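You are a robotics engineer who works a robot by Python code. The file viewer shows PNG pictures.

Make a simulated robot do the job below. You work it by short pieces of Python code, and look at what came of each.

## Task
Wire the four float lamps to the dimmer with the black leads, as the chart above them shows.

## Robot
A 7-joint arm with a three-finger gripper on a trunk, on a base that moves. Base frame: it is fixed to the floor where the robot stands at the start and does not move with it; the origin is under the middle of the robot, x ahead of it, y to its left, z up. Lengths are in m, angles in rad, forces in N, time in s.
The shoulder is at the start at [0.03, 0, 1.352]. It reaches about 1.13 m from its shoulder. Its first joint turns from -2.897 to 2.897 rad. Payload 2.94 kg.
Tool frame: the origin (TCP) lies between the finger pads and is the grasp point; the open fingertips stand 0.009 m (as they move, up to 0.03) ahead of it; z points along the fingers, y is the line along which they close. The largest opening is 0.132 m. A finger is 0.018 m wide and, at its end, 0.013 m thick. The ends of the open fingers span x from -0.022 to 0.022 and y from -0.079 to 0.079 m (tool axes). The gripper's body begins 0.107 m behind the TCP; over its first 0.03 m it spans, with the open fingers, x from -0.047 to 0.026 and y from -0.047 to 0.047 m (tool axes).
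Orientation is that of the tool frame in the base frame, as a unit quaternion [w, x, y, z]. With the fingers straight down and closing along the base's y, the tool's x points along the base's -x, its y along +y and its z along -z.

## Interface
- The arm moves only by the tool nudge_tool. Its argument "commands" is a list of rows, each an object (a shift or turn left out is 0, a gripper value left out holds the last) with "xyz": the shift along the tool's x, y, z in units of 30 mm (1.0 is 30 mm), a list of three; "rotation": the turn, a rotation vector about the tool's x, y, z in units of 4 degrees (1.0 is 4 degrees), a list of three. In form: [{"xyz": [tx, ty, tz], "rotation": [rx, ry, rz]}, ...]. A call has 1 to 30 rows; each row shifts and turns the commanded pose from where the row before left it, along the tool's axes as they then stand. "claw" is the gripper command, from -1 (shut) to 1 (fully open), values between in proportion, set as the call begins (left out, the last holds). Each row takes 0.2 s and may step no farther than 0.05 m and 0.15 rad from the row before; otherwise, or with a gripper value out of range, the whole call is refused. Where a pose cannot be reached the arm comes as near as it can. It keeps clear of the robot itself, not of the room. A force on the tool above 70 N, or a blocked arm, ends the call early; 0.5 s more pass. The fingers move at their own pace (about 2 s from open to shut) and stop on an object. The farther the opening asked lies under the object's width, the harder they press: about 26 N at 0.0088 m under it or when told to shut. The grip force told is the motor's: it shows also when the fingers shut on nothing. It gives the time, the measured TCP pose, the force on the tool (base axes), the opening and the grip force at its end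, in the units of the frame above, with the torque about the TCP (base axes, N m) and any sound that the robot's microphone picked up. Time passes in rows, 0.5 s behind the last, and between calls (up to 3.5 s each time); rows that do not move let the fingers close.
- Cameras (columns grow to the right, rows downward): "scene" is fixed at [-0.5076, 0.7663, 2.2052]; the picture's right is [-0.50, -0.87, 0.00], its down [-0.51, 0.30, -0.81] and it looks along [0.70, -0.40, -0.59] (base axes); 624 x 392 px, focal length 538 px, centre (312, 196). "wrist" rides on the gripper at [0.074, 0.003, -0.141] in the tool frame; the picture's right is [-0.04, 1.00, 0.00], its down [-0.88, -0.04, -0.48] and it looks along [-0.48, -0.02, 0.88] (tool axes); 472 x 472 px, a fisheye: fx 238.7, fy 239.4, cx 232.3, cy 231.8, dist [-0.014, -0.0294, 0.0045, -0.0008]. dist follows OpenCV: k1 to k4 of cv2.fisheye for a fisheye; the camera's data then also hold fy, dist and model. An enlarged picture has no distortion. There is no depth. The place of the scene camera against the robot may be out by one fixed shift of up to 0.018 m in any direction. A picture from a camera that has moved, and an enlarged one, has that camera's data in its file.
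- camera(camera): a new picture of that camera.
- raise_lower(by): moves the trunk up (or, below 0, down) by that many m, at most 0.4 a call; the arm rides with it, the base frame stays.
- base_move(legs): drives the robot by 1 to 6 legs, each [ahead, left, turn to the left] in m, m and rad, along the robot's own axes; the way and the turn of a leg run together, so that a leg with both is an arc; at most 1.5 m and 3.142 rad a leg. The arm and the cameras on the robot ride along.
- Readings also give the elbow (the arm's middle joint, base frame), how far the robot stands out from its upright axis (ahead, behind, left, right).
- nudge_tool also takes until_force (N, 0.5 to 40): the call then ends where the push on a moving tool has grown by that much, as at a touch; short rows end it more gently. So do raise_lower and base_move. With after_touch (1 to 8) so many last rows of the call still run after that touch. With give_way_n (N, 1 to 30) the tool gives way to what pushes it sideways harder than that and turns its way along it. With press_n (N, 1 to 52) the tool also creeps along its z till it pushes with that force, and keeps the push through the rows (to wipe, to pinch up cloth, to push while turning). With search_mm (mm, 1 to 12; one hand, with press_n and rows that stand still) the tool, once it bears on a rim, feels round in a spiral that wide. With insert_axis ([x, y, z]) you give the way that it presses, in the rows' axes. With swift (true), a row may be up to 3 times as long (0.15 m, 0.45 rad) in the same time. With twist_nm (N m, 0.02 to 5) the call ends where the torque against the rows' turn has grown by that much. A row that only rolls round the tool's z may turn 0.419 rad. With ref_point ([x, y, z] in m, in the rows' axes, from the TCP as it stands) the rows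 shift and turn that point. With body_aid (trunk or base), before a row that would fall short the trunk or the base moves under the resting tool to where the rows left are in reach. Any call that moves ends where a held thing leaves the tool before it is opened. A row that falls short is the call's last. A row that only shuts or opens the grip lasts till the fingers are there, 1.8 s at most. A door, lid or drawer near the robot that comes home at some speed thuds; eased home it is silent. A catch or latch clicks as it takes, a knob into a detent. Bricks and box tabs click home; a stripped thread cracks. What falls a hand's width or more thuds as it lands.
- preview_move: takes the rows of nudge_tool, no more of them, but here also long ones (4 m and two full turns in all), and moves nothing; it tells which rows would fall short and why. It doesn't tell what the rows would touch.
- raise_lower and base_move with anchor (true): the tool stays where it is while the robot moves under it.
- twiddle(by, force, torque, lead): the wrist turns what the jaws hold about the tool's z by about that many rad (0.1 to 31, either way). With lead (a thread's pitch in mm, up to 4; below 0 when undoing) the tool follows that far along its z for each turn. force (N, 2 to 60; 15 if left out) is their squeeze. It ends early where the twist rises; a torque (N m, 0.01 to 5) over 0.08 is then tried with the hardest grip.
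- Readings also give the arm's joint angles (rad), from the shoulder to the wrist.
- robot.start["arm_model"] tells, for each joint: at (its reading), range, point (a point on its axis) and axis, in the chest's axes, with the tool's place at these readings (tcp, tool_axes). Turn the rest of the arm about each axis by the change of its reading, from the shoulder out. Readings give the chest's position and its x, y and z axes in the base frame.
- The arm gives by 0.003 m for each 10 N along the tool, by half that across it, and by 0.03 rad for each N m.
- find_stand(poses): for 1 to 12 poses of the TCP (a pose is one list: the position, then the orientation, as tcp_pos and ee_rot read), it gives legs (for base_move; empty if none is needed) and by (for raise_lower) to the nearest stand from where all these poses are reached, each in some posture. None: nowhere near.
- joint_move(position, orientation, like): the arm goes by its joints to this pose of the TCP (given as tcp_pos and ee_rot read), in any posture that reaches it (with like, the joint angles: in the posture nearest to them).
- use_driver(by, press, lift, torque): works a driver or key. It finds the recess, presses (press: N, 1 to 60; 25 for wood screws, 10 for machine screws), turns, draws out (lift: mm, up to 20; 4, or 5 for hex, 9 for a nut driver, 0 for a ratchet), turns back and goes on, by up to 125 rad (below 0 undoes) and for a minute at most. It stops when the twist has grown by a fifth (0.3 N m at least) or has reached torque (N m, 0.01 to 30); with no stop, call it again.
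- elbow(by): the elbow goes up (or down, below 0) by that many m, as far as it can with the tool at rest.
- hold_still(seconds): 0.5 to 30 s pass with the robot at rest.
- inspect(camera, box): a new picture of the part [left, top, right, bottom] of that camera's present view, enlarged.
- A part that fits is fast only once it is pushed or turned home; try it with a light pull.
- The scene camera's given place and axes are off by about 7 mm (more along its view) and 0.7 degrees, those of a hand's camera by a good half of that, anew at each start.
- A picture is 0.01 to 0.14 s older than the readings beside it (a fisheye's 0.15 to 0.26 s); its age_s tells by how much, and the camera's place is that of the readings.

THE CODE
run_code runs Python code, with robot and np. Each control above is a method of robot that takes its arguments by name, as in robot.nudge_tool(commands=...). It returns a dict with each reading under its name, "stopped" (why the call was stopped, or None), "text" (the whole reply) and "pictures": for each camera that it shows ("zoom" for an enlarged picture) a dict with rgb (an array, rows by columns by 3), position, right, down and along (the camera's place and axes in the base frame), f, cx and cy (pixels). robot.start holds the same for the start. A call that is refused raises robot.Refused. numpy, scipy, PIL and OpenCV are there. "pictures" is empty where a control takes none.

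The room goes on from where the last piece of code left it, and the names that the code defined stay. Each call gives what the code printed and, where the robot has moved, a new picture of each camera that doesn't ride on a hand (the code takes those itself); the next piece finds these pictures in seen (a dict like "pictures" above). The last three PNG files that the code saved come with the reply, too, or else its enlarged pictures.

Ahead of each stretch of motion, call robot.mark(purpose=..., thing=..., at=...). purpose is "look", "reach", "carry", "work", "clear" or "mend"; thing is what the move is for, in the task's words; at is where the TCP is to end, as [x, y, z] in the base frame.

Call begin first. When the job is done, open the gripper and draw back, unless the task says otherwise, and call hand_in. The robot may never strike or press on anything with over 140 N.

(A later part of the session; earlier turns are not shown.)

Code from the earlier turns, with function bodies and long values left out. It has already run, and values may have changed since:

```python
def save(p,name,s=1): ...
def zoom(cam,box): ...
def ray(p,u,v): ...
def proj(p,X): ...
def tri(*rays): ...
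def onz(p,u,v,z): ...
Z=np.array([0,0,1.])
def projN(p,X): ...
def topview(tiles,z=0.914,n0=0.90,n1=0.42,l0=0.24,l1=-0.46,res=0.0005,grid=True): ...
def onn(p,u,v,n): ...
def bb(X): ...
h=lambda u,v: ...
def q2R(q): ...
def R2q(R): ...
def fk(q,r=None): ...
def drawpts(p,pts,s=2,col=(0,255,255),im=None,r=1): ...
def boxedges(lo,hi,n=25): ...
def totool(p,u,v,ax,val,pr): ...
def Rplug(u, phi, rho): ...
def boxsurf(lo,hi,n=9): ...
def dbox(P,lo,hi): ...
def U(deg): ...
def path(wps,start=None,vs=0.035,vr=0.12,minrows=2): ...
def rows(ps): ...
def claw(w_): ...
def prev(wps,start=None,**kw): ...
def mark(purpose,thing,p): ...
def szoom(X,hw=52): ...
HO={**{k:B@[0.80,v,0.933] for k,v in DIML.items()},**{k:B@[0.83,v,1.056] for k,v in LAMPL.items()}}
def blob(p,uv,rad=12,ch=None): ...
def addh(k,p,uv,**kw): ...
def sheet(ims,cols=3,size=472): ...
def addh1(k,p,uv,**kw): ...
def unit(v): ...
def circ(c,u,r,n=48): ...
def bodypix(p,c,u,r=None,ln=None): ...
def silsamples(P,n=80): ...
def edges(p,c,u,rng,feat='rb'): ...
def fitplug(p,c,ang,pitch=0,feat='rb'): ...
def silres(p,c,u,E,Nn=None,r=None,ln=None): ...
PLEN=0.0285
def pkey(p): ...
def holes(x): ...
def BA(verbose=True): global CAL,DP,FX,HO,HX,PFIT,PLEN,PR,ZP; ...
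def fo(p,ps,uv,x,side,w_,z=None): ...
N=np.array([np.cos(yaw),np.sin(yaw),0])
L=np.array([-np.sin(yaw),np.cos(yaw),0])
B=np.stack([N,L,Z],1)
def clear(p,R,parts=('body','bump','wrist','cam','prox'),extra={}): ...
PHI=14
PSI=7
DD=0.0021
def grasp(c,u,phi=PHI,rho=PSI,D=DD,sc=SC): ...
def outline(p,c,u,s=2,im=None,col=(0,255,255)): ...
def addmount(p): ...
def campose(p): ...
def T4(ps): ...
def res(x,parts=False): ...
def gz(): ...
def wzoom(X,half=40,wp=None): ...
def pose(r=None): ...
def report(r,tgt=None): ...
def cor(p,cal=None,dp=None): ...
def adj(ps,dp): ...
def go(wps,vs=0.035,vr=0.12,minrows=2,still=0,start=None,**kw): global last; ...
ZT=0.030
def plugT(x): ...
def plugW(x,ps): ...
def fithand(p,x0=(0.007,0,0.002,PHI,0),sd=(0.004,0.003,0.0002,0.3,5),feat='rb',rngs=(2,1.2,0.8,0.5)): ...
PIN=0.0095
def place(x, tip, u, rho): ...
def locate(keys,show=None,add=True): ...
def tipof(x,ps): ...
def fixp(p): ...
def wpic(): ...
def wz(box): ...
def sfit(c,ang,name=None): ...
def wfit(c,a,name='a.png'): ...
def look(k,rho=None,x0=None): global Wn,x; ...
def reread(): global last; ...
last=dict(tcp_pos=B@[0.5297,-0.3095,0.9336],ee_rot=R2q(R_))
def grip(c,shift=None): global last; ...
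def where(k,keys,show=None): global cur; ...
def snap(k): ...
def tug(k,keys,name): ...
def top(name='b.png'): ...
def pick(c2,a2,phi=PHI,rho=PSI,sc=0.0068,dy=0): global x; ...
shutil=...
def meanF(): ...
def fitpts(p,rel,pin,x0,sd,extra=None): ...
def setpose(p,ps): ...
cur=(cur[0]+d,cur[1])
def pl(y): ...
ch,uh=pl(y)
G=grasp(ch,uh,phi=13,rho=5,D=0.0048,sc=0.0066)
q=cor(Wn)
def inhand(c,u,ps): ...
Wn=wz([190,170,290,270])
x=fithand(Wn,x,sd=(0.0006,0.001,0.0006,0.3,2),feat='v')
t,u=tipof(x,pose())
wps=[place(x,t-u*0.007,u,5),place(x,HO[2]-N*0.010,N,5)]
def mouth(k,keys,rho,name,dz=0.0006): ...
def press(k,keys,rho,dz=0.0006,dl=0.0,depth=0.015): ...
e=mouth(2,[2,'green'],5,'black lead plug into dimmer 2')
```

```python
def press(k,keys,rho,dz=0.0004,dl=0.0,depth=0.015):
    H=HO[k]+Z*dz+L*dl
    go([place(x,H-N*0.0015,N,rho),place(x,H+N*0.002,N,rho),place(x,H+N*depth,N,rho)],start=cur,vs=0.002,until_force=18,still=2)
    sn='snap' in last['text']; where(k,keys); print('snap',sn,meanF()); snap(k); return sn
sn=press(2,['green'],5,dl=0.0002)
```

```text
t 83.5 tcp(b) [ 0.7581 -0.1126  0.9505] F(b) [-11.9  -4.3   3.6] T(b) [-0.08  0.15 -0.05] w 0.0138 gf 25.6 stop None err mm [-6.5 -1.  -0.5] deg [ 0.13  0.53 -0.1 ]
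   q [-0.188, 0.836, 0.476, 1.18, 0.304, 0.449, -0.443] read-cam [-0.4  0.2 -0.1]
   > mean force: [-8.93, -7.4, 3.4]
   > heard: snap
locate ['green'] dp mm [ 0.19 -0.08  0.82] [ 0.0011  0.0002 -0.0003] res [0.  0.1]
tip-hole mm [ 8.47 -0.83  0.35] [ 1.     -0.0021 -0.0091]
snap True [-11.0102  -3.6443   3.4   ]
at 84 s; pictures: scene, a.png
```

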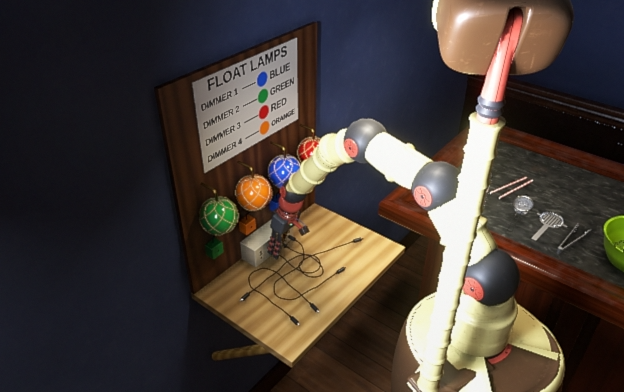

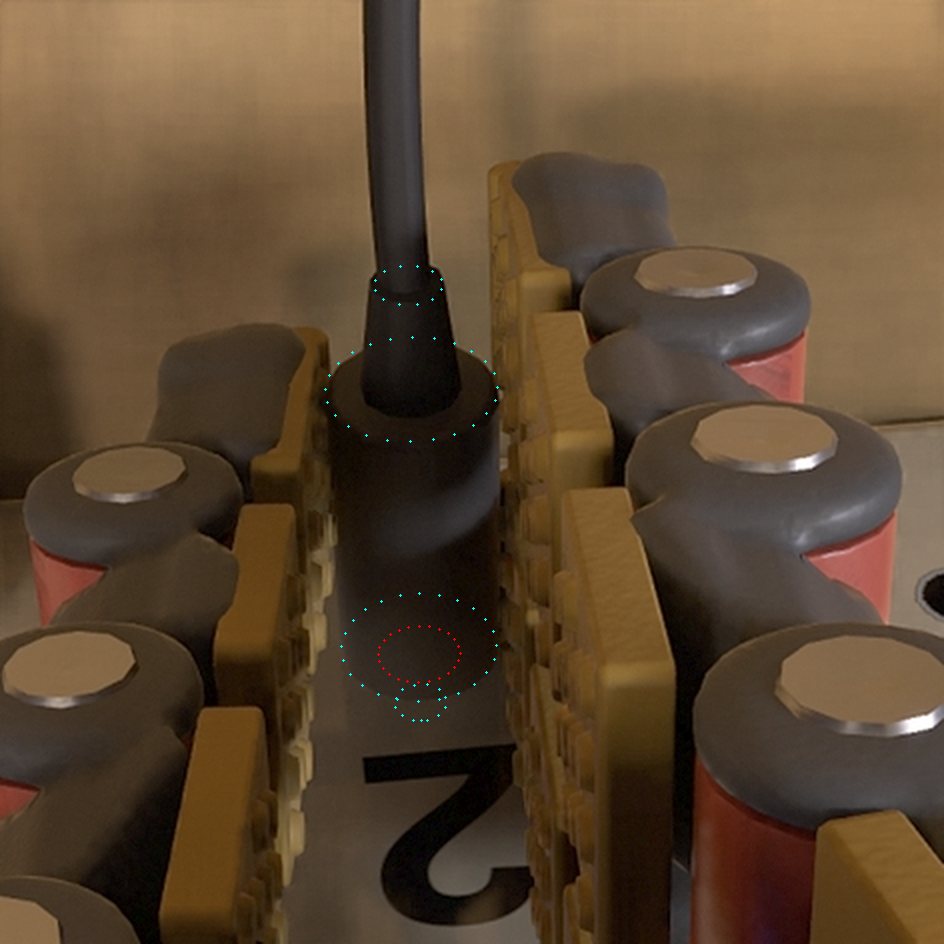

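```python
tug(2,['green'],'the plug in dimmer 2')
c,a=sfit([0.519,-0.014],167,'b.png')
G=grasp(c,U(a)); p_,R_=pose()
wps=[(p_-R_[:,2]*0.024-N*0.012,R_),(B@[0.64,-0.07,1.0],Rplug(U(45),14,5)),(B@[0.565,-0.035,0.995],Rplug(U(110),14,7)),(G[0]+Z*0.035,G[1]),(G[0]+Z*0.010,G[1])]
prev(wps,vs=0.025,vr=0.135); print(clear(*G))
```

```text
t 85.3 tcp(b) [ 0.7578 -0.1124  0.95  ] F(b) [-0.1 -1.6  2.9] T(b) [-0.03 -0.07  0.01] w 0.0138 gf 25.9 stop None err mm [ 6.   0.2 -1.4] deg [ 0.07 -0.68  0.07]
   q [-0.185, 0.82, 0.49, 1.19, 0.332, 0.429, -0.476] read-cam [-0.5 -0.1  0. ]
   > mean force: [-0.84, -0.75, 2.39]
locate ['green'] dp mm [ 0.37 -0.24  0.6 ] [ 0.0009  0.0003 -0.0006] res [-0.   0.1]
tip-hole mm [ 8.7  -0.75  0.01] [ 1.     -0.0014  0.0028]
pull [-1.0553 -0.393   2.39  ]
scene fit [ 0.5178 -0.0142  0.9054] 164.2 67
26 rows; clearance (0.026, 'wrist/sblue')
every row is in reach
(0.07, 'prox/table')
at 85 s; pictures: scene, b.png
```

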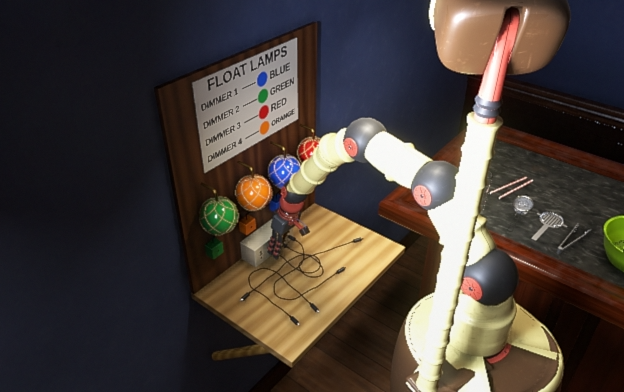

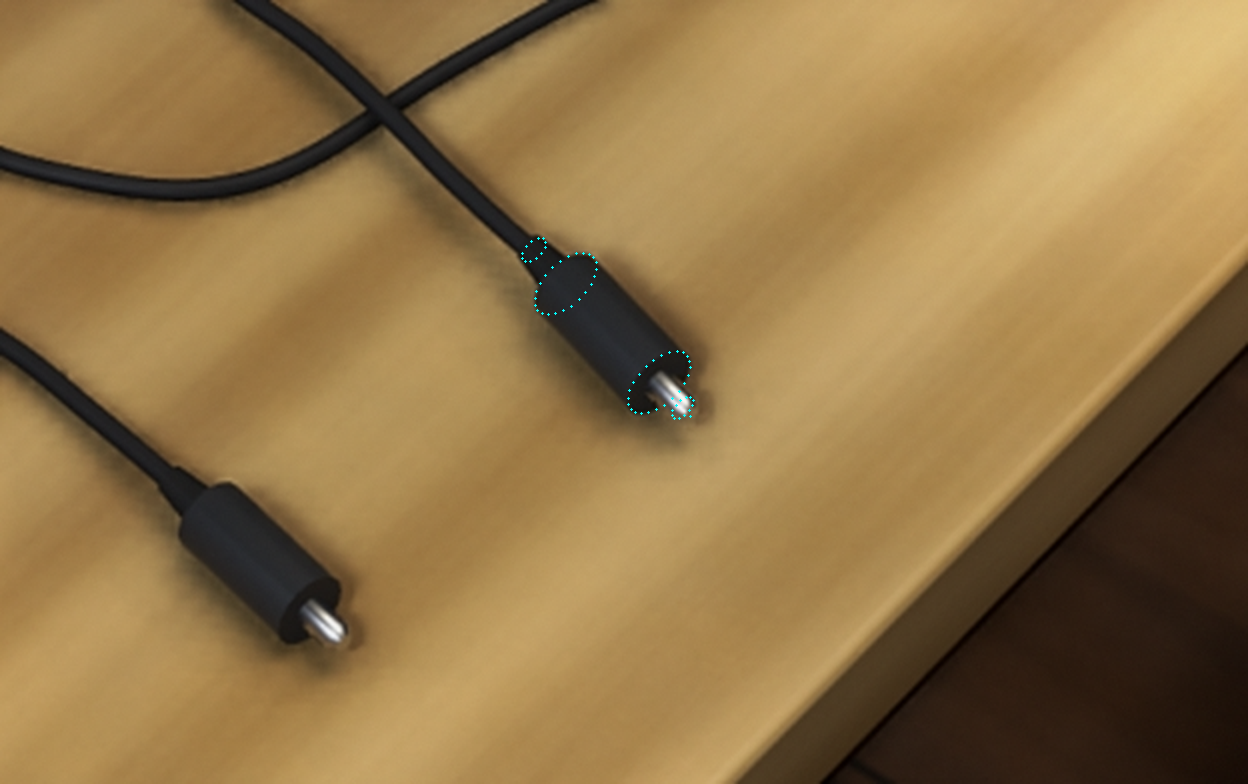

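```python
p_,R_=cur
go([(p_-N*0.0018,R_)],start=cur,vs=0.001,until_force=5,still=2); e=where(2,['green']); print(meanF())
if e[0]>0.0075 and 'pop' not in last['text']:
    mark('clear','black lead plug in dimmer 2',wps[0][0])
    grip(claw(0.027))
    mark('reach','black lead plug for dimmer 1',G[0])
    go(wps,vs=0.025,vr=0.135,still=2)
    c2,a2=wfit(c,a)
    S=szoom(HO[2]-N*0.02,30); im=None
    for k in (2,3,4): im=outline(cor(S),HO[k]-N*PLEN/2,N,im=im)
    save(im,'b.png')
```

```text
t 86.6 tcp(b) [ 0.7575 -0.1123  0.9497] F(b) [ 1.9  0.3 -0.3] T(b) [ 0.02 -0.04 -0.04] w 0.0138 gf 25.7 stop stopped in row 4: the force on the tool changed by as much as was asked; the commanded pose now lies on the row's line, as far along as the tool got err mm [ 1.2  0.3 -0.9] deg [-0.16 -0.19  0.01]
   q [-0.185, 0.815, 0.496, 1.196, 0.333, 0.421, -0.478] read-cam [-0.3 -0.2  0.2]
   > stopped in row 4: the force on the tool changed by as much as was asked; the commanded pose now lies on the row's line, as far along as the tool got
locate ['green'] dp mm [ 0.52 -0.36  0.73] [ 0.0011  0.0004 -0.0008] res [-0.   0.2]
tip-hole mm [ 8.67 -0.82  0.01] [ 1.     -0.002   0.0061]
[ 1.8542  0.3494 -0.3   ]
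t 87.7 tcp(b) [ 0.7577 -0.1104  0.9488] F(b) [0.4 0.4 0. ] T(b) [ 0.01 -0.01  0.02] w 0.0269 gf 0.0 stop None
   q [-0.188, 0.82, 0.489, 1.194, 0.312, 0.428, -0.463] read-cam [0.1 0.2 0.2]
   > mean force: [1.31, -0.04, 0.32]
t 93.6 tcp(b) [ 0.5336 -0.0137  0.9426] F(b) [ 0.8 -0.3 -0.3] T(b) [ 0.07 -0.03  0.01] w 0.0269 gf 0.1 stop None err mm [1.1 1.3 0.4] deg [ 0.26 -0.23 -0.28]
   q [-0.386, 0.559, 0.768, 1.347, -0.058, 0.73, -2.784] read-cam [-0.   0.1  0.1]
   > mean force: [0.0, -0.07, -0.32]
wrist fit [ 0.5191 -0.0143  0.9054] 164.8 diff mm [ 1.3 -0.   0. ] 35
at 94 s; pictures: scene, a.png, b.png
```

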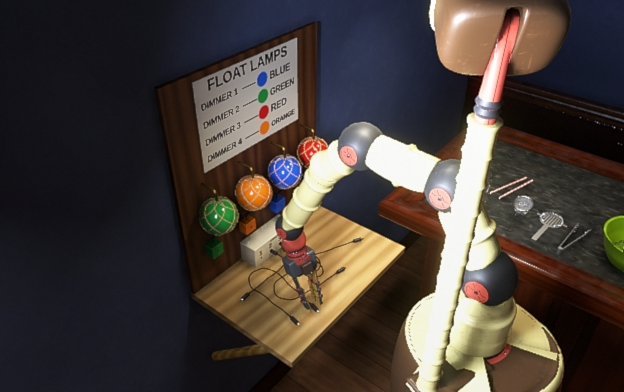

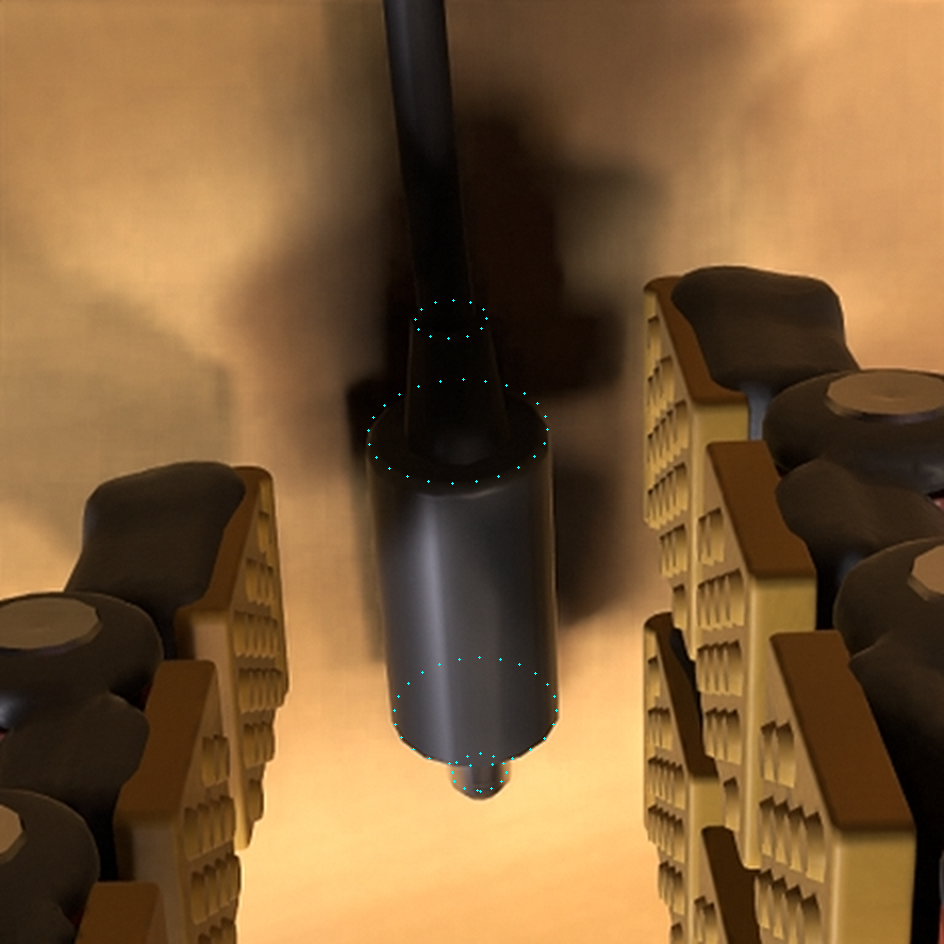

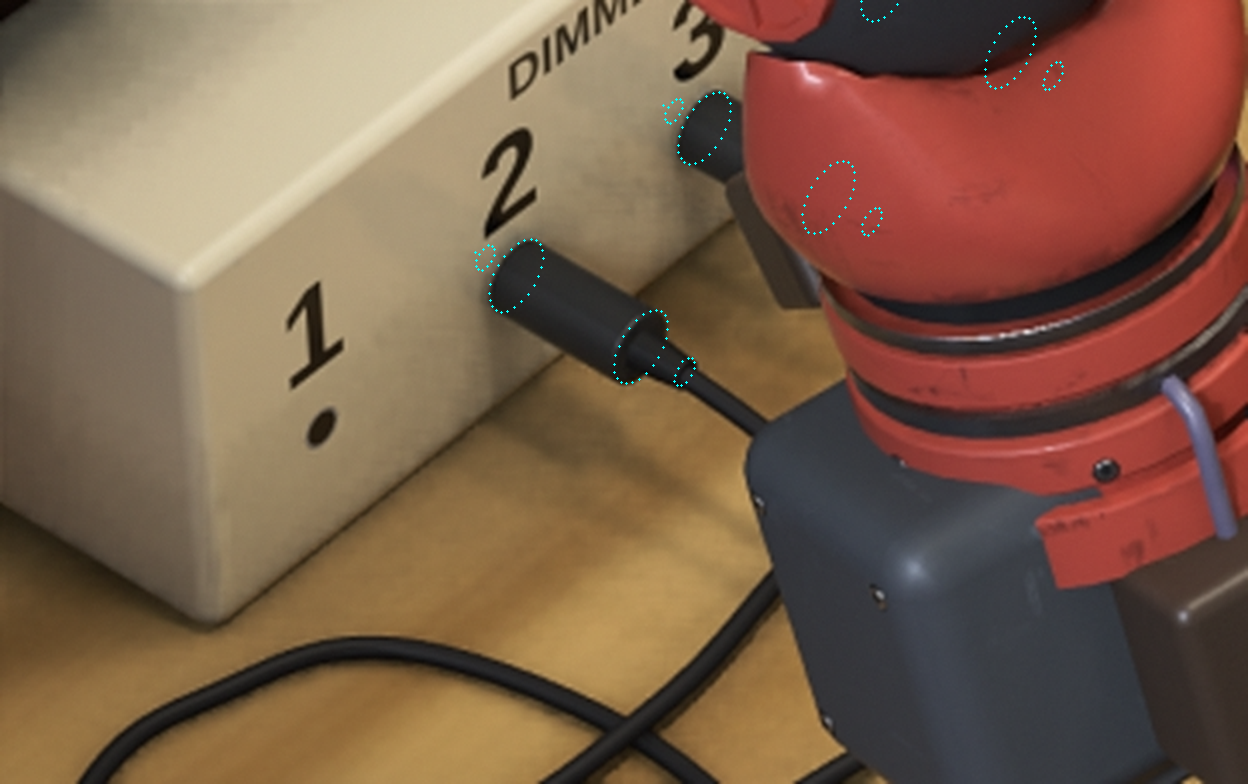

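```python
def pick(c2,a2,phi=PHI,rho=PSI,sc=0.0062,dy=0):
    global x
    G=grasp(c2,U(a2),phi=phi,rho=rho,sc=sc); G=(G[0]+U(a2+90)*dy,G[1])
    go([(G[0]+Z*0.005,G[1]),(G[0]+Z*0.0013,G[1])],vs=0.003,until_force=6,still=2)
    hz=pose()[0][2]-G[0][2]; print('height over G mm',hz*1000)
    p=gz(); x=fithand(p,x0=(sc,-dy,DD-hz,phi,0),feat='v',rngs=(3,2,1.2,0.8,0.5)); save(outline(cor(p),*plugW(x,p['pose'])),'b.png')
    if abs(x[0]-sc)>0.003 or abs(x[1]+dy)>0.003: print('OFF'); return
    grip(-1,U(a2)*(x[0]-0.0062)*0.8+U(a2+90)*x[1]*0.8-Z*(hz+0.0005))
    print('height over G mm',(pose()[0][2]-G[0][2])*1000)
    p=gz(); x=fithand(p,x0=(0.0065,0,0.0017,phi,0),feat='v'); save(outline(cor(p),*plugW(x,p['pose'])),'a.png')
pick(c2,a2)
```

```text
t 95.4 tcp(b) [ 0.5336 -0.0152  0.9337] F(b) [ 0.5 -0.1 -0.4] T(b) [ 0.01 -0.    0.01] w 0.0269 gf 0.2 stop None err mm [ 0.6 -0.6  0.2] deg [-0.17  0.31 -0.06]
   q [-0.387, 0.579, 0.768, 1.335, -0.072, 0.73, -2.784] read-cam [0.1 0.1 0.2]
   > mean force: [0.61, 0.31, 0.0]
height over G mm 1.456714253050606
in hand s,y,D mm [ 6.72 -1.12  0.66] pitch,yaw [14.   0.6] inl 37 47
t 96.9 tcp(b) [ 0.5333 -0.0141  0.9322] F(b) [-0.5 -0.4 -0.4] T(b) [ 0.01 -0.   -0.04] w 0.0138 gf 26.2 stop None
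   q [-0.389, 0.585, 0.768, 1.332, -0.072, 0.73, -2.782] read-cam [0.2 0.1 0.3]
   > mean force: [0.0, -0.16, 0.22]
height over G mm 0.021868139198577552
in hand s,y,D mm [ 7.31 -0.17  1.7 ] pitch,yaw [14.  -0.8] inl 45 59
at 97 s; pictures: scene, b.png, a.png
```

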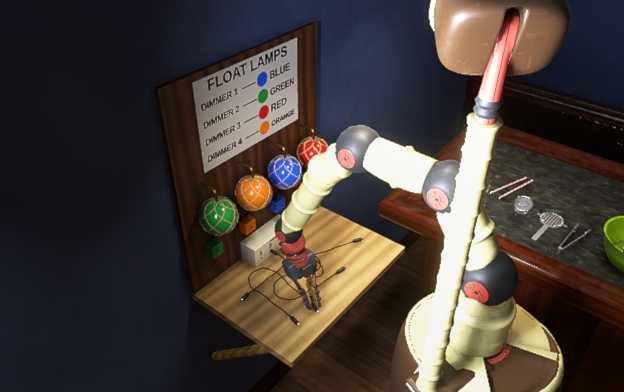

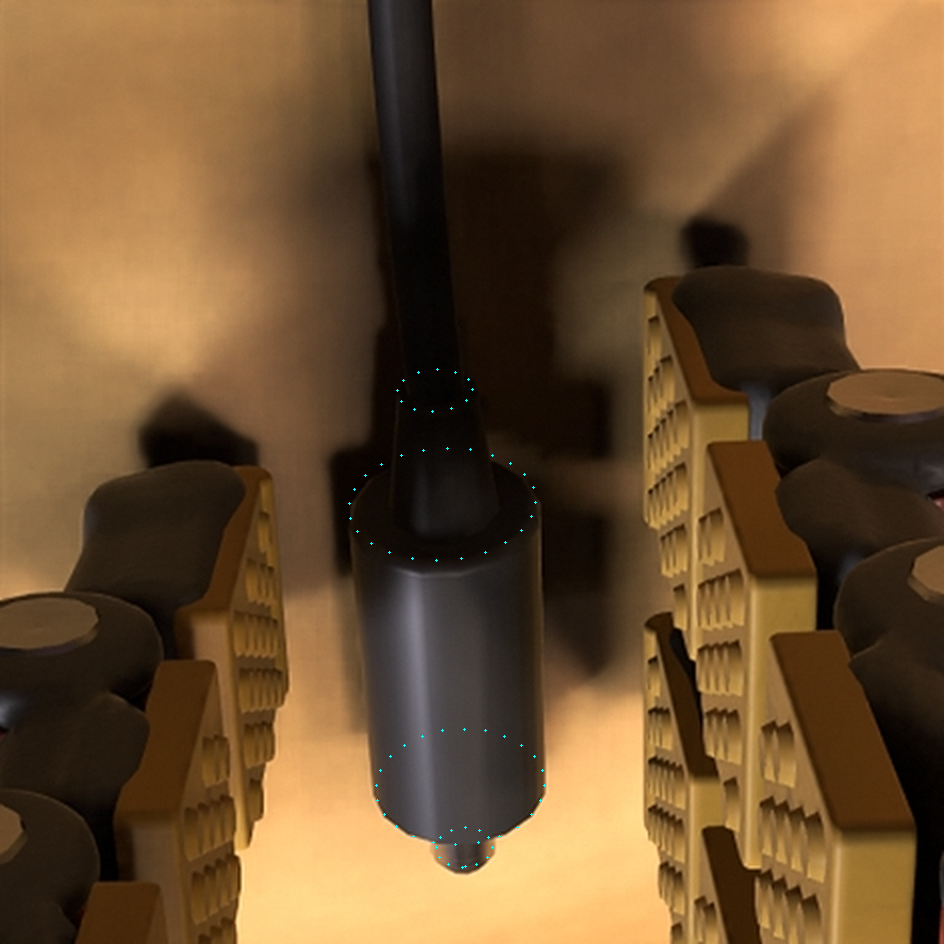

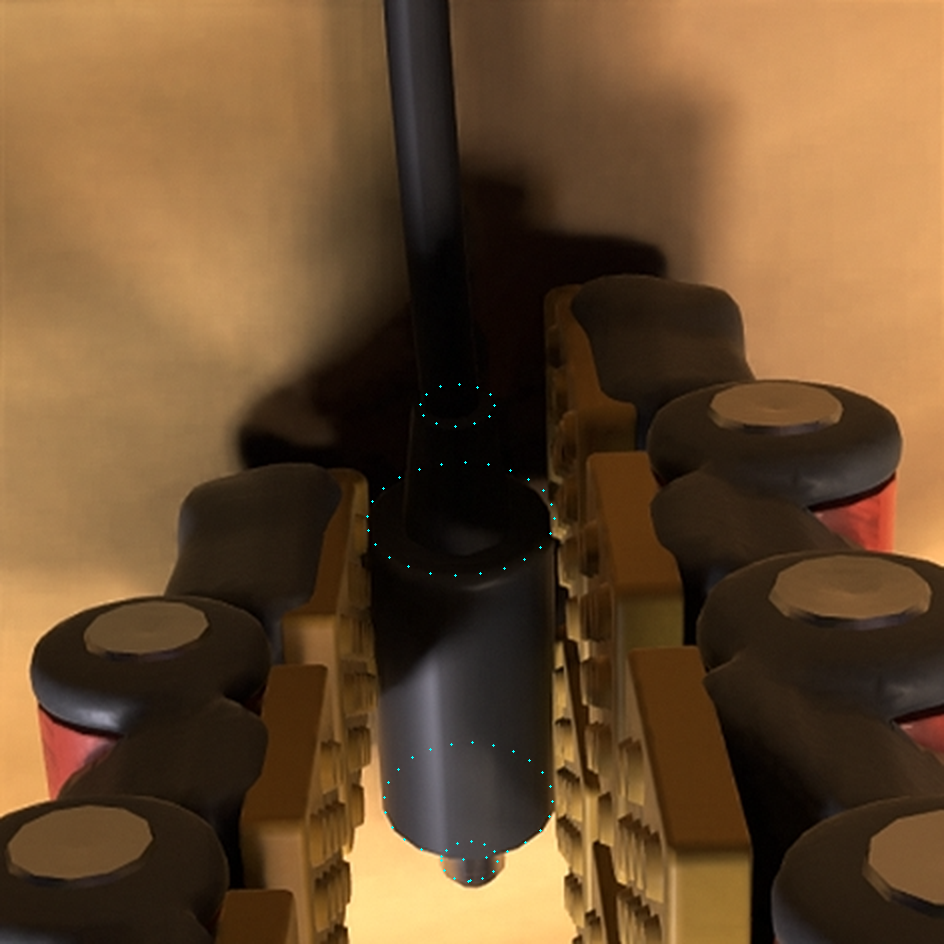

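```python
x=np.array([0.007,-0.0002,0.002,14,-0.8]); tip0,u0=tipof(x,pose())
wps=[place(x,tip0+Z*0.018+N*0.003+L*0.004,U(158),7),place(x,B@[0.55,0.035,0.95],U(95),7),place(x,B@[0.66,0.01,0.96],U(20),10),place(x,HO[1]-N*0.035+Z*0.008,N,15),place(x,HO[1]-N*0.009,N,15)]
prev(wps,vs=0.022,vr=0.135)
mark('carry','black lead plug to dimmer 1',wps[-1][0])
go(wps,vs=0.022,vr=0.135,still=1)
look(1)
```

```text
28 rows; clearance (0.038, 'prox/dimmer')
every row is in reach
t 102.9 tcp(b) [ 0.739  -0.0691  0.9537] F(b) [-1.4 -1.1  1. ] T(b) [0.02 0.01 0.  ] w 0.0140 gf 26.0 stop None err mm [-1.1 -0.4  1. ] deg [ 0.25 -0.14  0.14]
   q [-0.175, 0.764, 0.56, 1.216, 0.689, 0.494, -0.778] read-cam [0.2 0.  0.3]
in hand s,y,D mm [ 6.99 -0.14  1.93] pitch,yaw [14.1 -0.3] inl 40 59
at 103 s; pictures: scene, a.png, b.png, c.png
```

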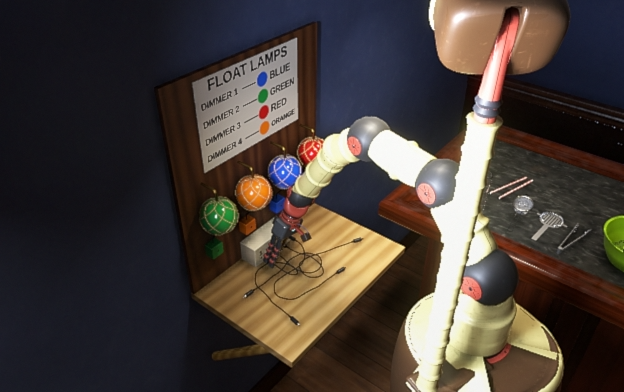

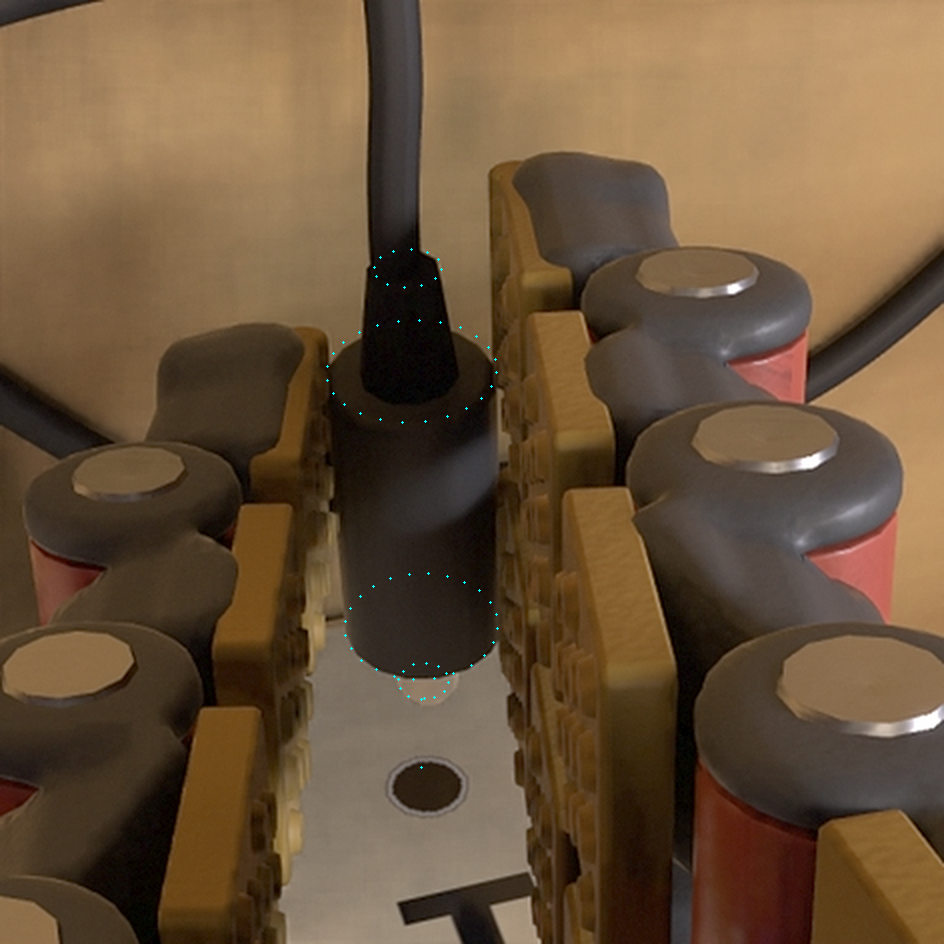

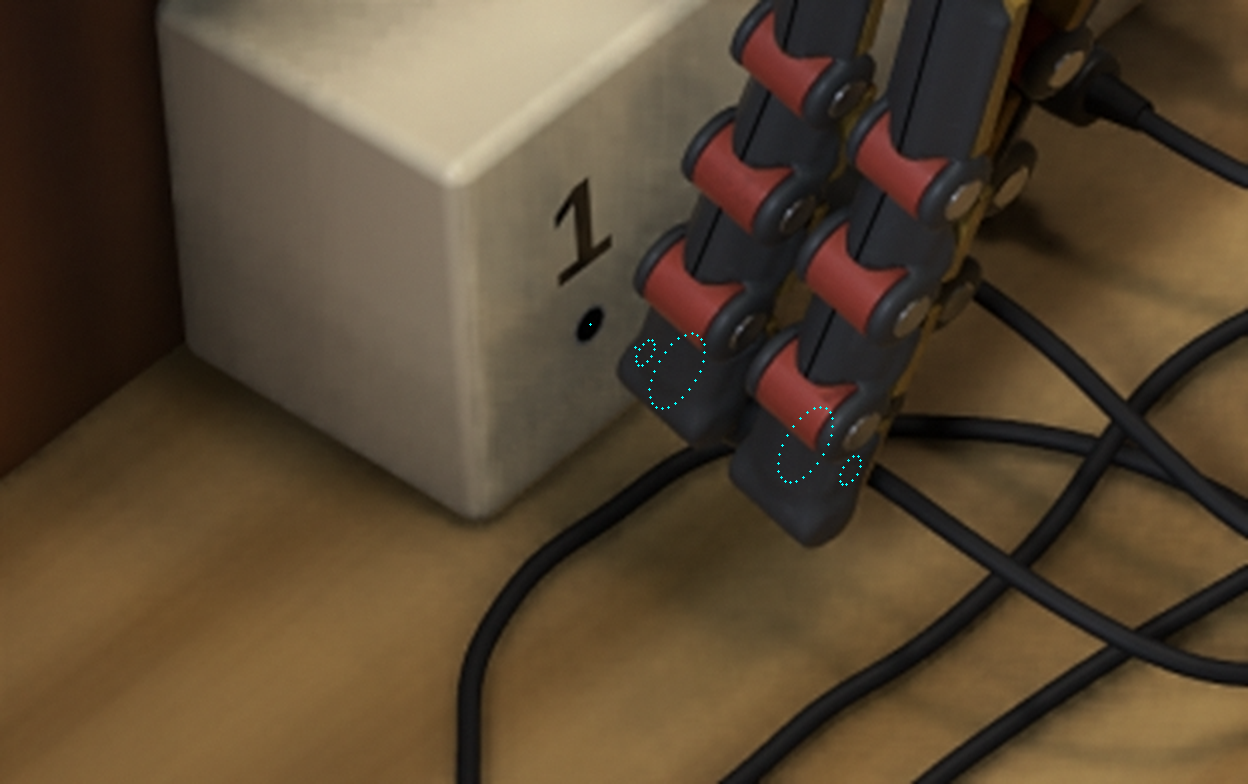

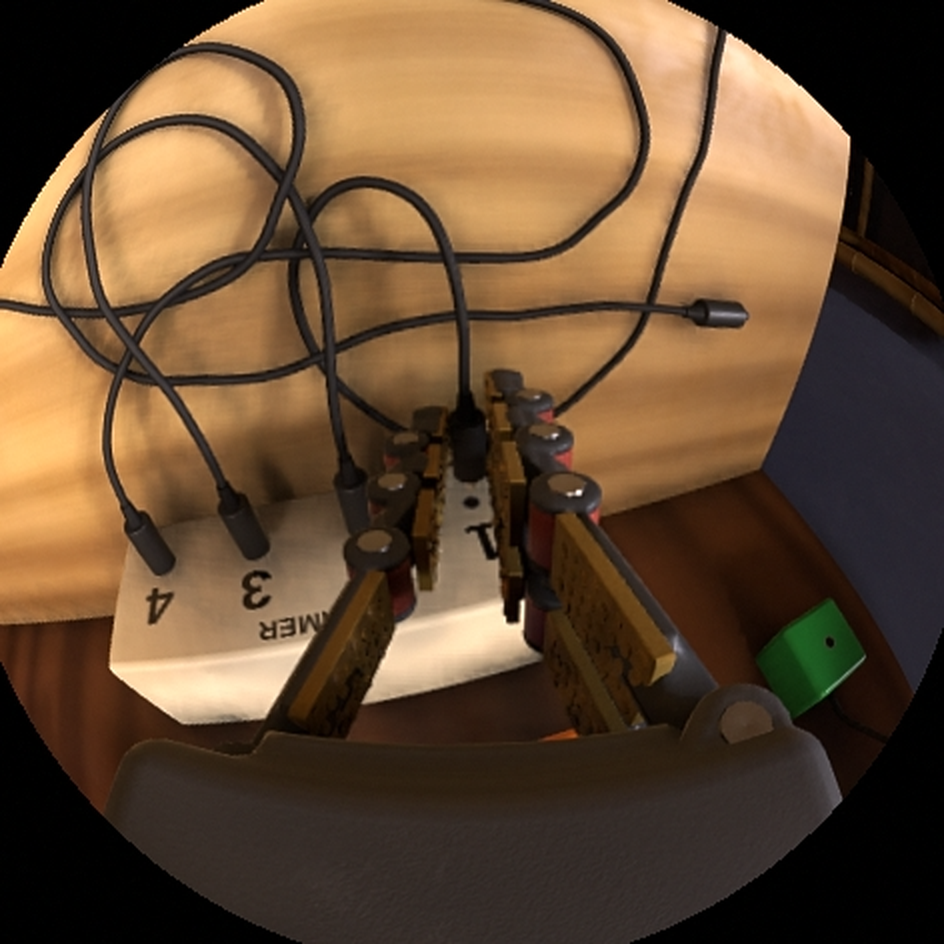

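```python
def mouth(k,keys,rho,name,dz=0.0004):
    global cur
    where(k,keys,'c.png'); cur=((cur[0]+pose()[0])/2,cur[1])
    mark('work',name,place(x,HO[k]+N*PIN,N,rho)[0])
    go([place(x,HO[k]-N*0.0040+Z*dz,N,rho)],start=cur,vs=0.003,until_force=6,still=3)
    e=where(k,keys,'c.png'); snap(k); shutil.copy('a.png','b.png'); return e
e=mouth(1,[1,'green'],15,'black lead plug into dimmer 1')
if np.hypot(e[1],e[2])<0.0016 and np.linalg.norm(cur[0]-pose()[0])<0.0015:
    sn=press(1,['green'],15)
```

```text
locate [1, 'green'] dp mm [-0.4  -0.79  0.33] [-0.0006 -0.0012  0.0012] res [-0.5  0.3  0.2 -0.2]
tip-hole mm [-10.5   -0.68   1.46] [0.9999 0.013  0.0044]
t 105.0 tcp(b) [ 0.7442 -0.0696  0.9527] F(b) [ 0.1 -0.1  0.5] T(b) [-0.05  0.02  0.  ] w 0.0140 gf 26.4 stop None err mm [-0.9 -0.9 -0.5] deg [ 0.18 -0.1   0.16]
   q [-0.18, 0.782, 0.546, 1.203, 0.674, 0.497, -0.749] read-cam [-0.2 -0.2 -0.2]
   > mean force: [-0.24, -0.32, -0.18]
locate [1, 'green'] dp mm [0.7  0.66 0.68] [-0.0005 -0.0007  0.0007] res [ 0.2  0.4  0.  -0.2]
tip-hole mm [-4.16 -0.06  0.71] [1.     0.0034 0.0022]
t 108.2 tcp(b) [ 0.7585 -0.0692  0.9531] F(b) [-4.6 -0.3  3.6] T(b) [ 0.03 -0.06  0.05] w 0.0135 gf 25.8 stop stopped in row 13: the force on the tool changed by as much as was asked; the commanded pose now lies on the row's line, as far along as the tool got err mm [-5.6 -0.5 -0.1] deg [-0.06  0.92  0.15]
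   q [-0.187, 0.834, 0.499, 1.161, 0.6, 0.538, -0.661] read-cam [-0.  -0.1  0.3]
   > heard: snap
   > stopped in row 13: the force on the tool changed by as much as was asked; the commanded pose now lies on the row's line, as far along as the tool got
locate ['green'] dp mm [ 0.13 -0.1   0.11] [ 0.0001  0.0001 -0.0002] res [-0.  0.]
tip-hole mm [ 9.1  -0.57 -0.17] [ 0.9999  0.0024 -0.016 ]
snap True [-4.6398 -0.335   3.6   ]
at 108 s; pictures: scene, c.png, b.png, a.png
```

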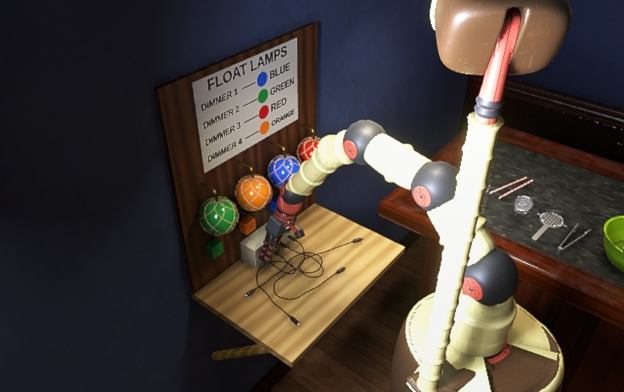

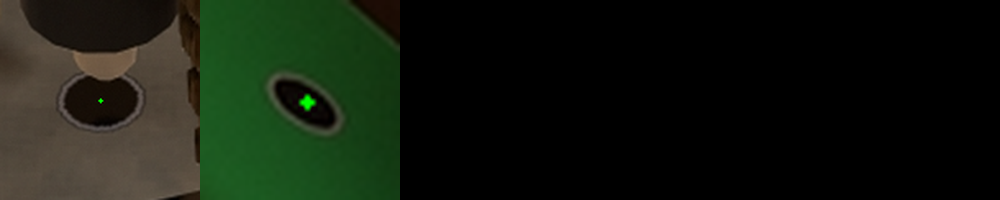

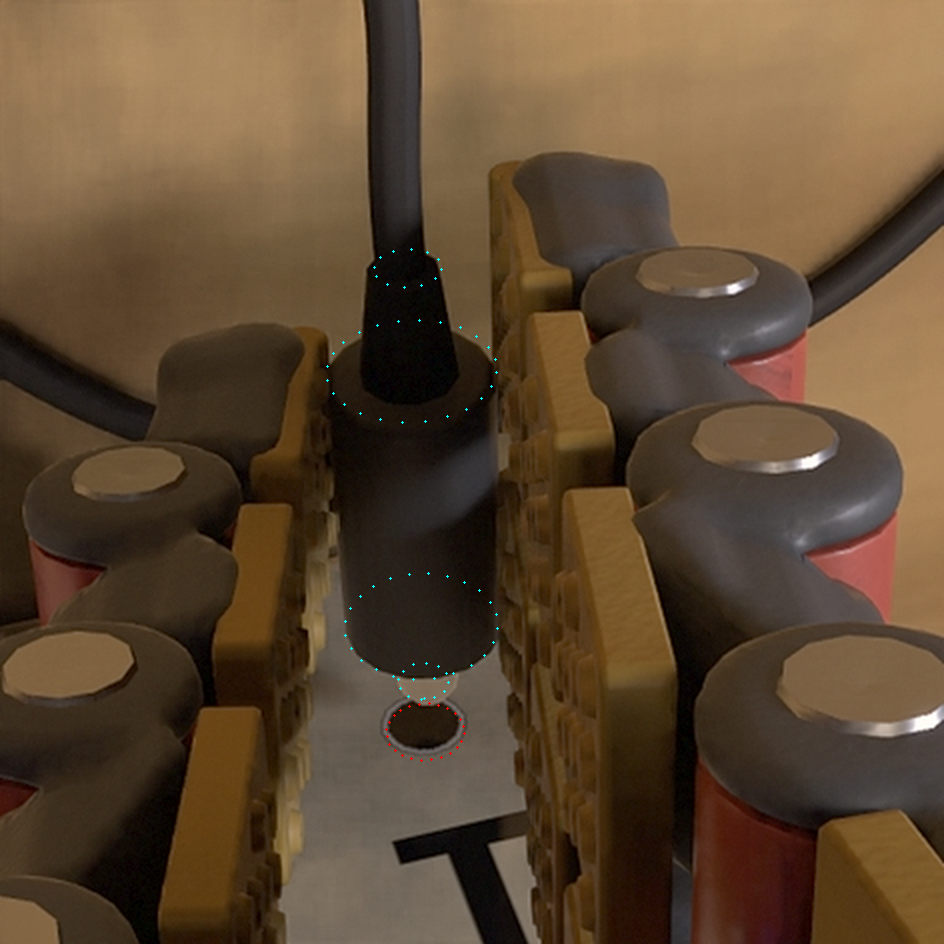

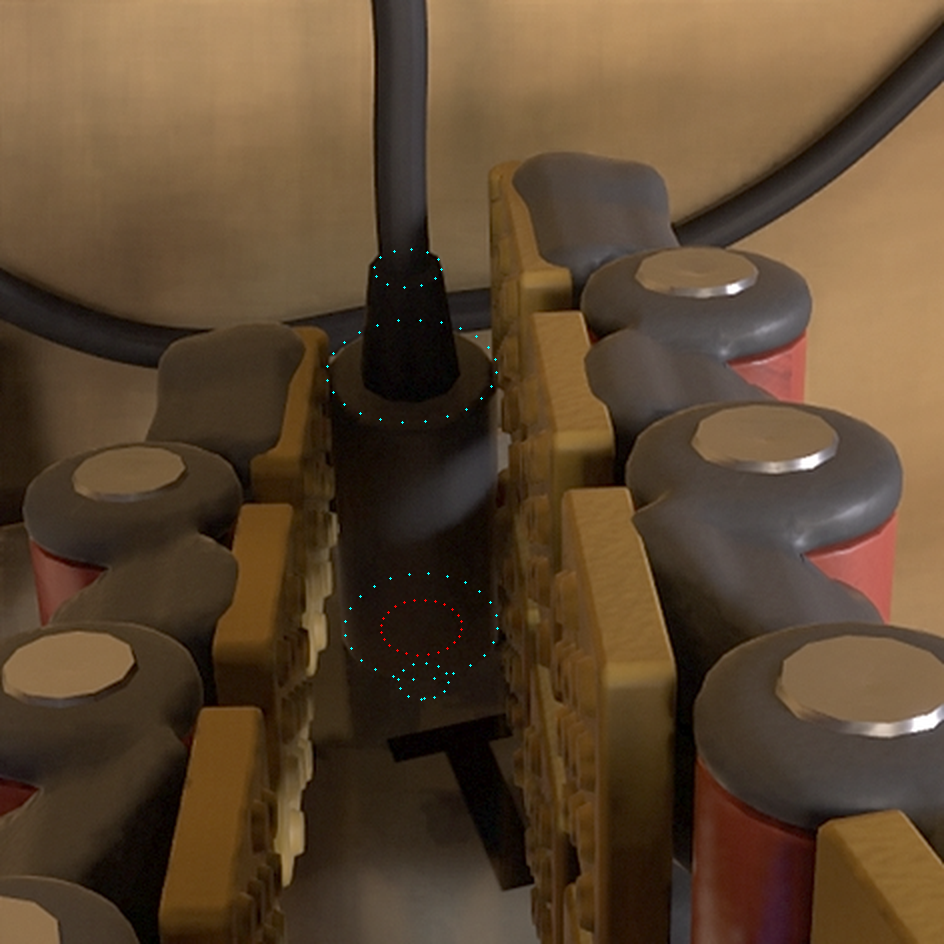

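```python
def tug(k,keys,name):
    F=max(-meanF()[0],0); p_,R_=cur; mark('work','light pull on '+name,p_-N*0.001)
    d=0.0016 if last['stopped'] else (F+3.2)*0.00045
    go([(p_-N*d,R_)],start=cur,vs=0.002,until_force=float(F+5.5),still=2); e=where(k,keys); print('pull',meanF()); return e
tug(1,['green'],'the plug in dimmer 1')
top()
```

```text
t 109.2 tcp(b) [ 0.7584 -0.069   0.9532] F(b) [0.9 0.2 0. ] T(b) [-0.01 -0.08  0.03] w 0.0135 gf 25.8 stop None err mm [ 1.4  0.3 -0. ] deg [-0.08  0.04 -0.08]
   q [-0.187, 0.827, 0.504, 1.168, 0.607, 0.531, -0.668] read-cam [ 0.1 -0.3  0.2]
   > mean force: [0.36, 0.55, 0.29]
locate ['green'] dp mm [ 0.09 -0.06  0.15] [ 0.0002  0.0001 -0.0001] res [-0.  0.]
tip-hole mm [ 8.96 -0.42 -0.05] [ 0.9999  0.0009 -0.0167]
pull [0.5354 0.3813 0.29  ]
at 109 s; pictures: scene, b.png
```

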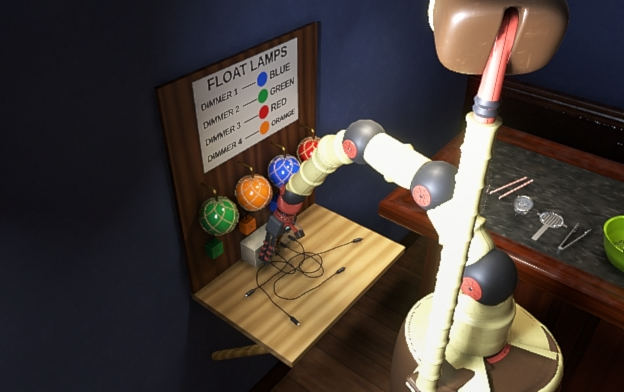

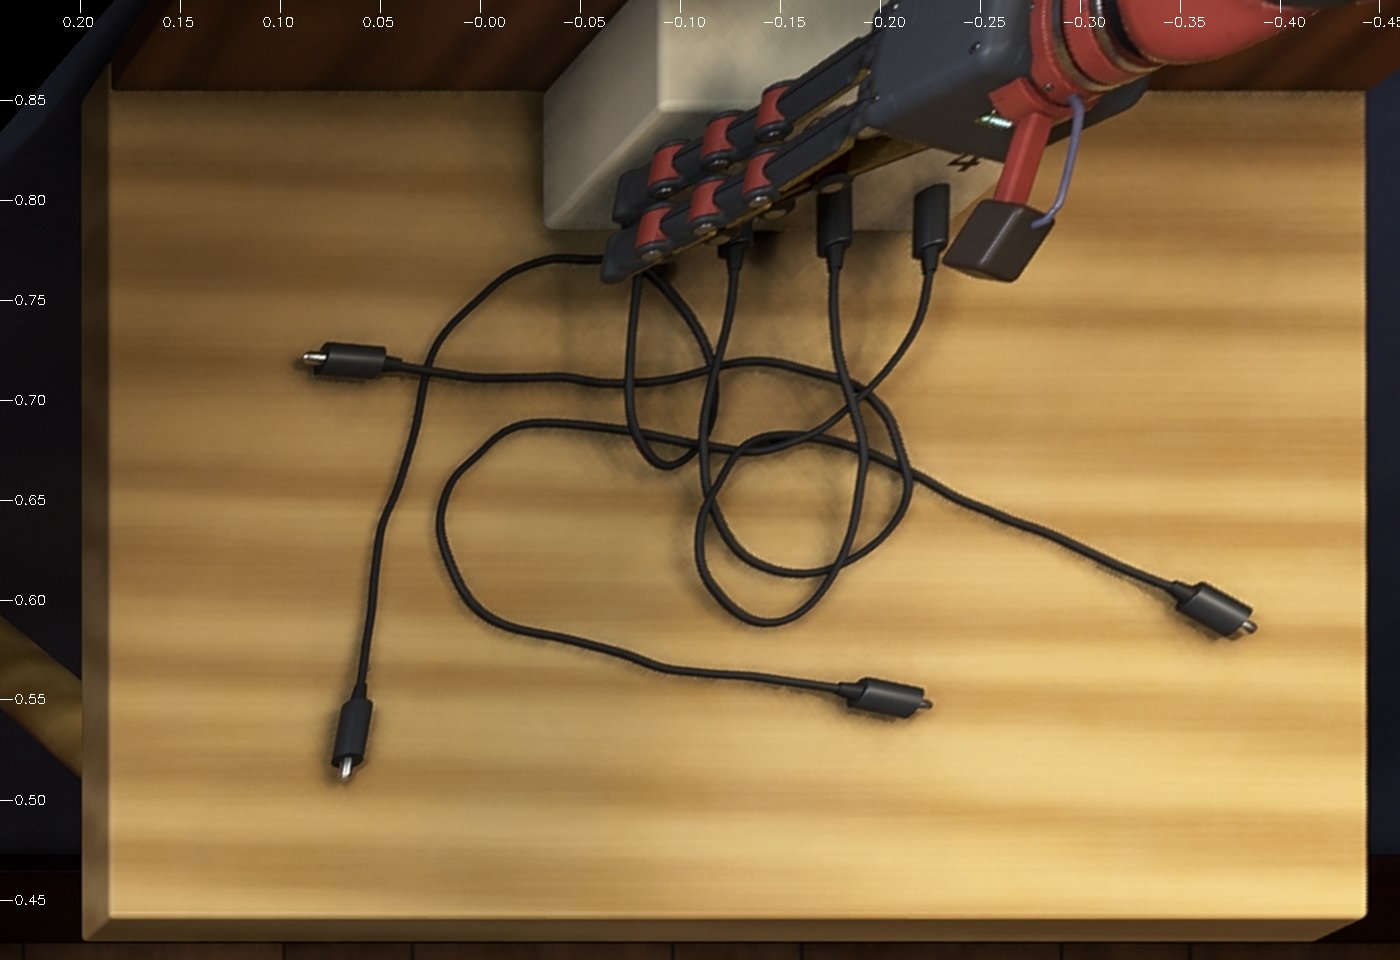

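```python
p_,R_=cur
go([(p_-N*0.0012,R_)],start=cur,vs=0.001,until_force=6,still=2); e=where(1,['green']); print(meanF())
c,a=sfit([0.719,0.067],86,'b.png')
for da in (0,-8,-15):
  for dn in (0,0.02,0.04):
    print(da,dn,[(r,)+clear(*grasp(c-N*dn,U(a+da),rho=r)) for r in (-6,-3,0,3,7)])
for k,rs in [('green',(72,76,80,85,90)),('orange',(72,76,80,85,90)),('blue',(70,75,80,85,90)),('red',(45,50,60,70))]:
    print(k,[(r,)+clear(*grasp(HO[k]-N*PLEN/2,N,rho=r)) for r in rs])
```

```text
t 110.6 tcp(b) [ 0.7585 -0.0688  0.9531] F(b) [ 4.4  1.  -0.4] T(b) [-0.02 -0.11 -0.02] w 0.0135 gf 25.9 stop None err mm [ 1.2  0.2 -0.2] deg [-0.06 -0.27 -0.14]
   q [-0.187, 0.82, 0.508, 1.173, 0.614, 0.524, -0.675] read-cam [-0.2 -0.3  0.2]
   > mean force: [4.55, 2.49, -0.82]
locate ['green'] dp mm [ 0.08 -0.06  0.08] [ 0.0001  0.0001 -0.0001] res [-0.  0.]
tip-hole mm [ 9.17 -0.4  -0.01] [ 0.9999 -0.0016 -0.0119]
[ 5.1441  0.6641 -0.82  ]
scene fit [0.7187 0.0662 0.9054] 85.2 43
0 0 [(-6, 0.026, 'wrist/sorange'), (-3, 0.012, 'wrist/sorange'), (0, -0.002, 'wrist/sorange'), (3, -0.018, 'wrist/sorange'), (7, -0.036, 'wrist/sorange')]
0 0.02 [(-6, 0.044, 'wrist/sorange'), (-3, 0.03, 'wrist/sorange'), (0, 0.016, 'wrist/sorange'), (3, 0.0, 'wrist/sorange'), (7, -0.02, 'wrist/sorange')]
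0 0.04 [(-6, 0.063, 'wrist/sorange'), (-3, 0.049, 'wrist/sorange'), (0, 0.034, 'wrist/sorange'), (3, 0.019, 'wrist/sorange'), (7, -0.002, 'wrist/sorange')]
-8 0 [(-6, 0.038, 'wrist/sorange'), (-3, 0.023, 'wrist/sorange'), (0, 0.008, 'wrist/sorange'), (3, -0.007, 'wrist/sorange'), (7, -0.028, 'wrist/sorange')]
-8 0.02 [(-6, 0.056, 'wrist/sorange'), (-3, 0.041, 'wrist/sorange'), (0, 0.027, 'wrist/sorange'), (3, 0.011, 'wrist/sorange'), (7, -0.01, 'wrist/sorange')]
-8 0.04 [(-6, 0.071, 'prox/table'), (-3, 0.06, 'wrist/sorange'), (0, 0.045, 'wrist/sorange'), (3, 0.03, 'wrist/sorange'), (7, 0.008, 'wrist/sorange')]
-15 0 [(-6, 0.047, 'wrist/sorange'), (-3, 0.032, 'wrist/sorange'), (0, 0.018, 'wrist/sorange'), (3, 0.003, 'wrist/sorange'), (7, -0.019, 'wrist/sorange')]
-15 0.02 [(-6, 0.066, 'wrist/sorange'), (-3, 0.051, 'wrist/sorange'), (0, 0.036, 'wrist/sorange'), (3, 0.021, 'wrist/sorange'), (7, -0.0, 'wrist/sorange')]
-15 0.04 [(-6, 0.071, 'prox/table'), (-3, 0.07, 'wrist/sorange'), (0, 0.055, 'wrist/sorange'), (3, 0.04, 'wrist/sorange'), (7, 0.019, 'wrist/sorange')]
green [(72, -0.005, 'body/sorange'), (76, 0.007, 'body/sorange'), (80, 0.01, 'bump/borange'), (85, 0.01, 'bump/borange'), (90, 0.01, 'bump/borange')]
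orange [(72, -0.005, 'body/sblue'), (76, 0.007, 'body/sblue'), (80, 0.01, 'bump/bblue'), (85, 0.01, 'bump/bblue'), (90, 0.01, 'bump/bblue')]
blue [(70, -0.011, 'body/sred'), (75, 0.004, 'body/sred'), (80, 0.01, 'bump/bred'), (85, 0.01, 'bump/bred'), (90, 0.01, 'bump/bred')]
red [(45, 0.008, 'body/sred'), (50, 0.019, 'prox/sred'), (60, 0.034, 'prox/sred'), (70, 0.048, 'bump/wall')]
at 111 s; pictures: scene, b.png
```

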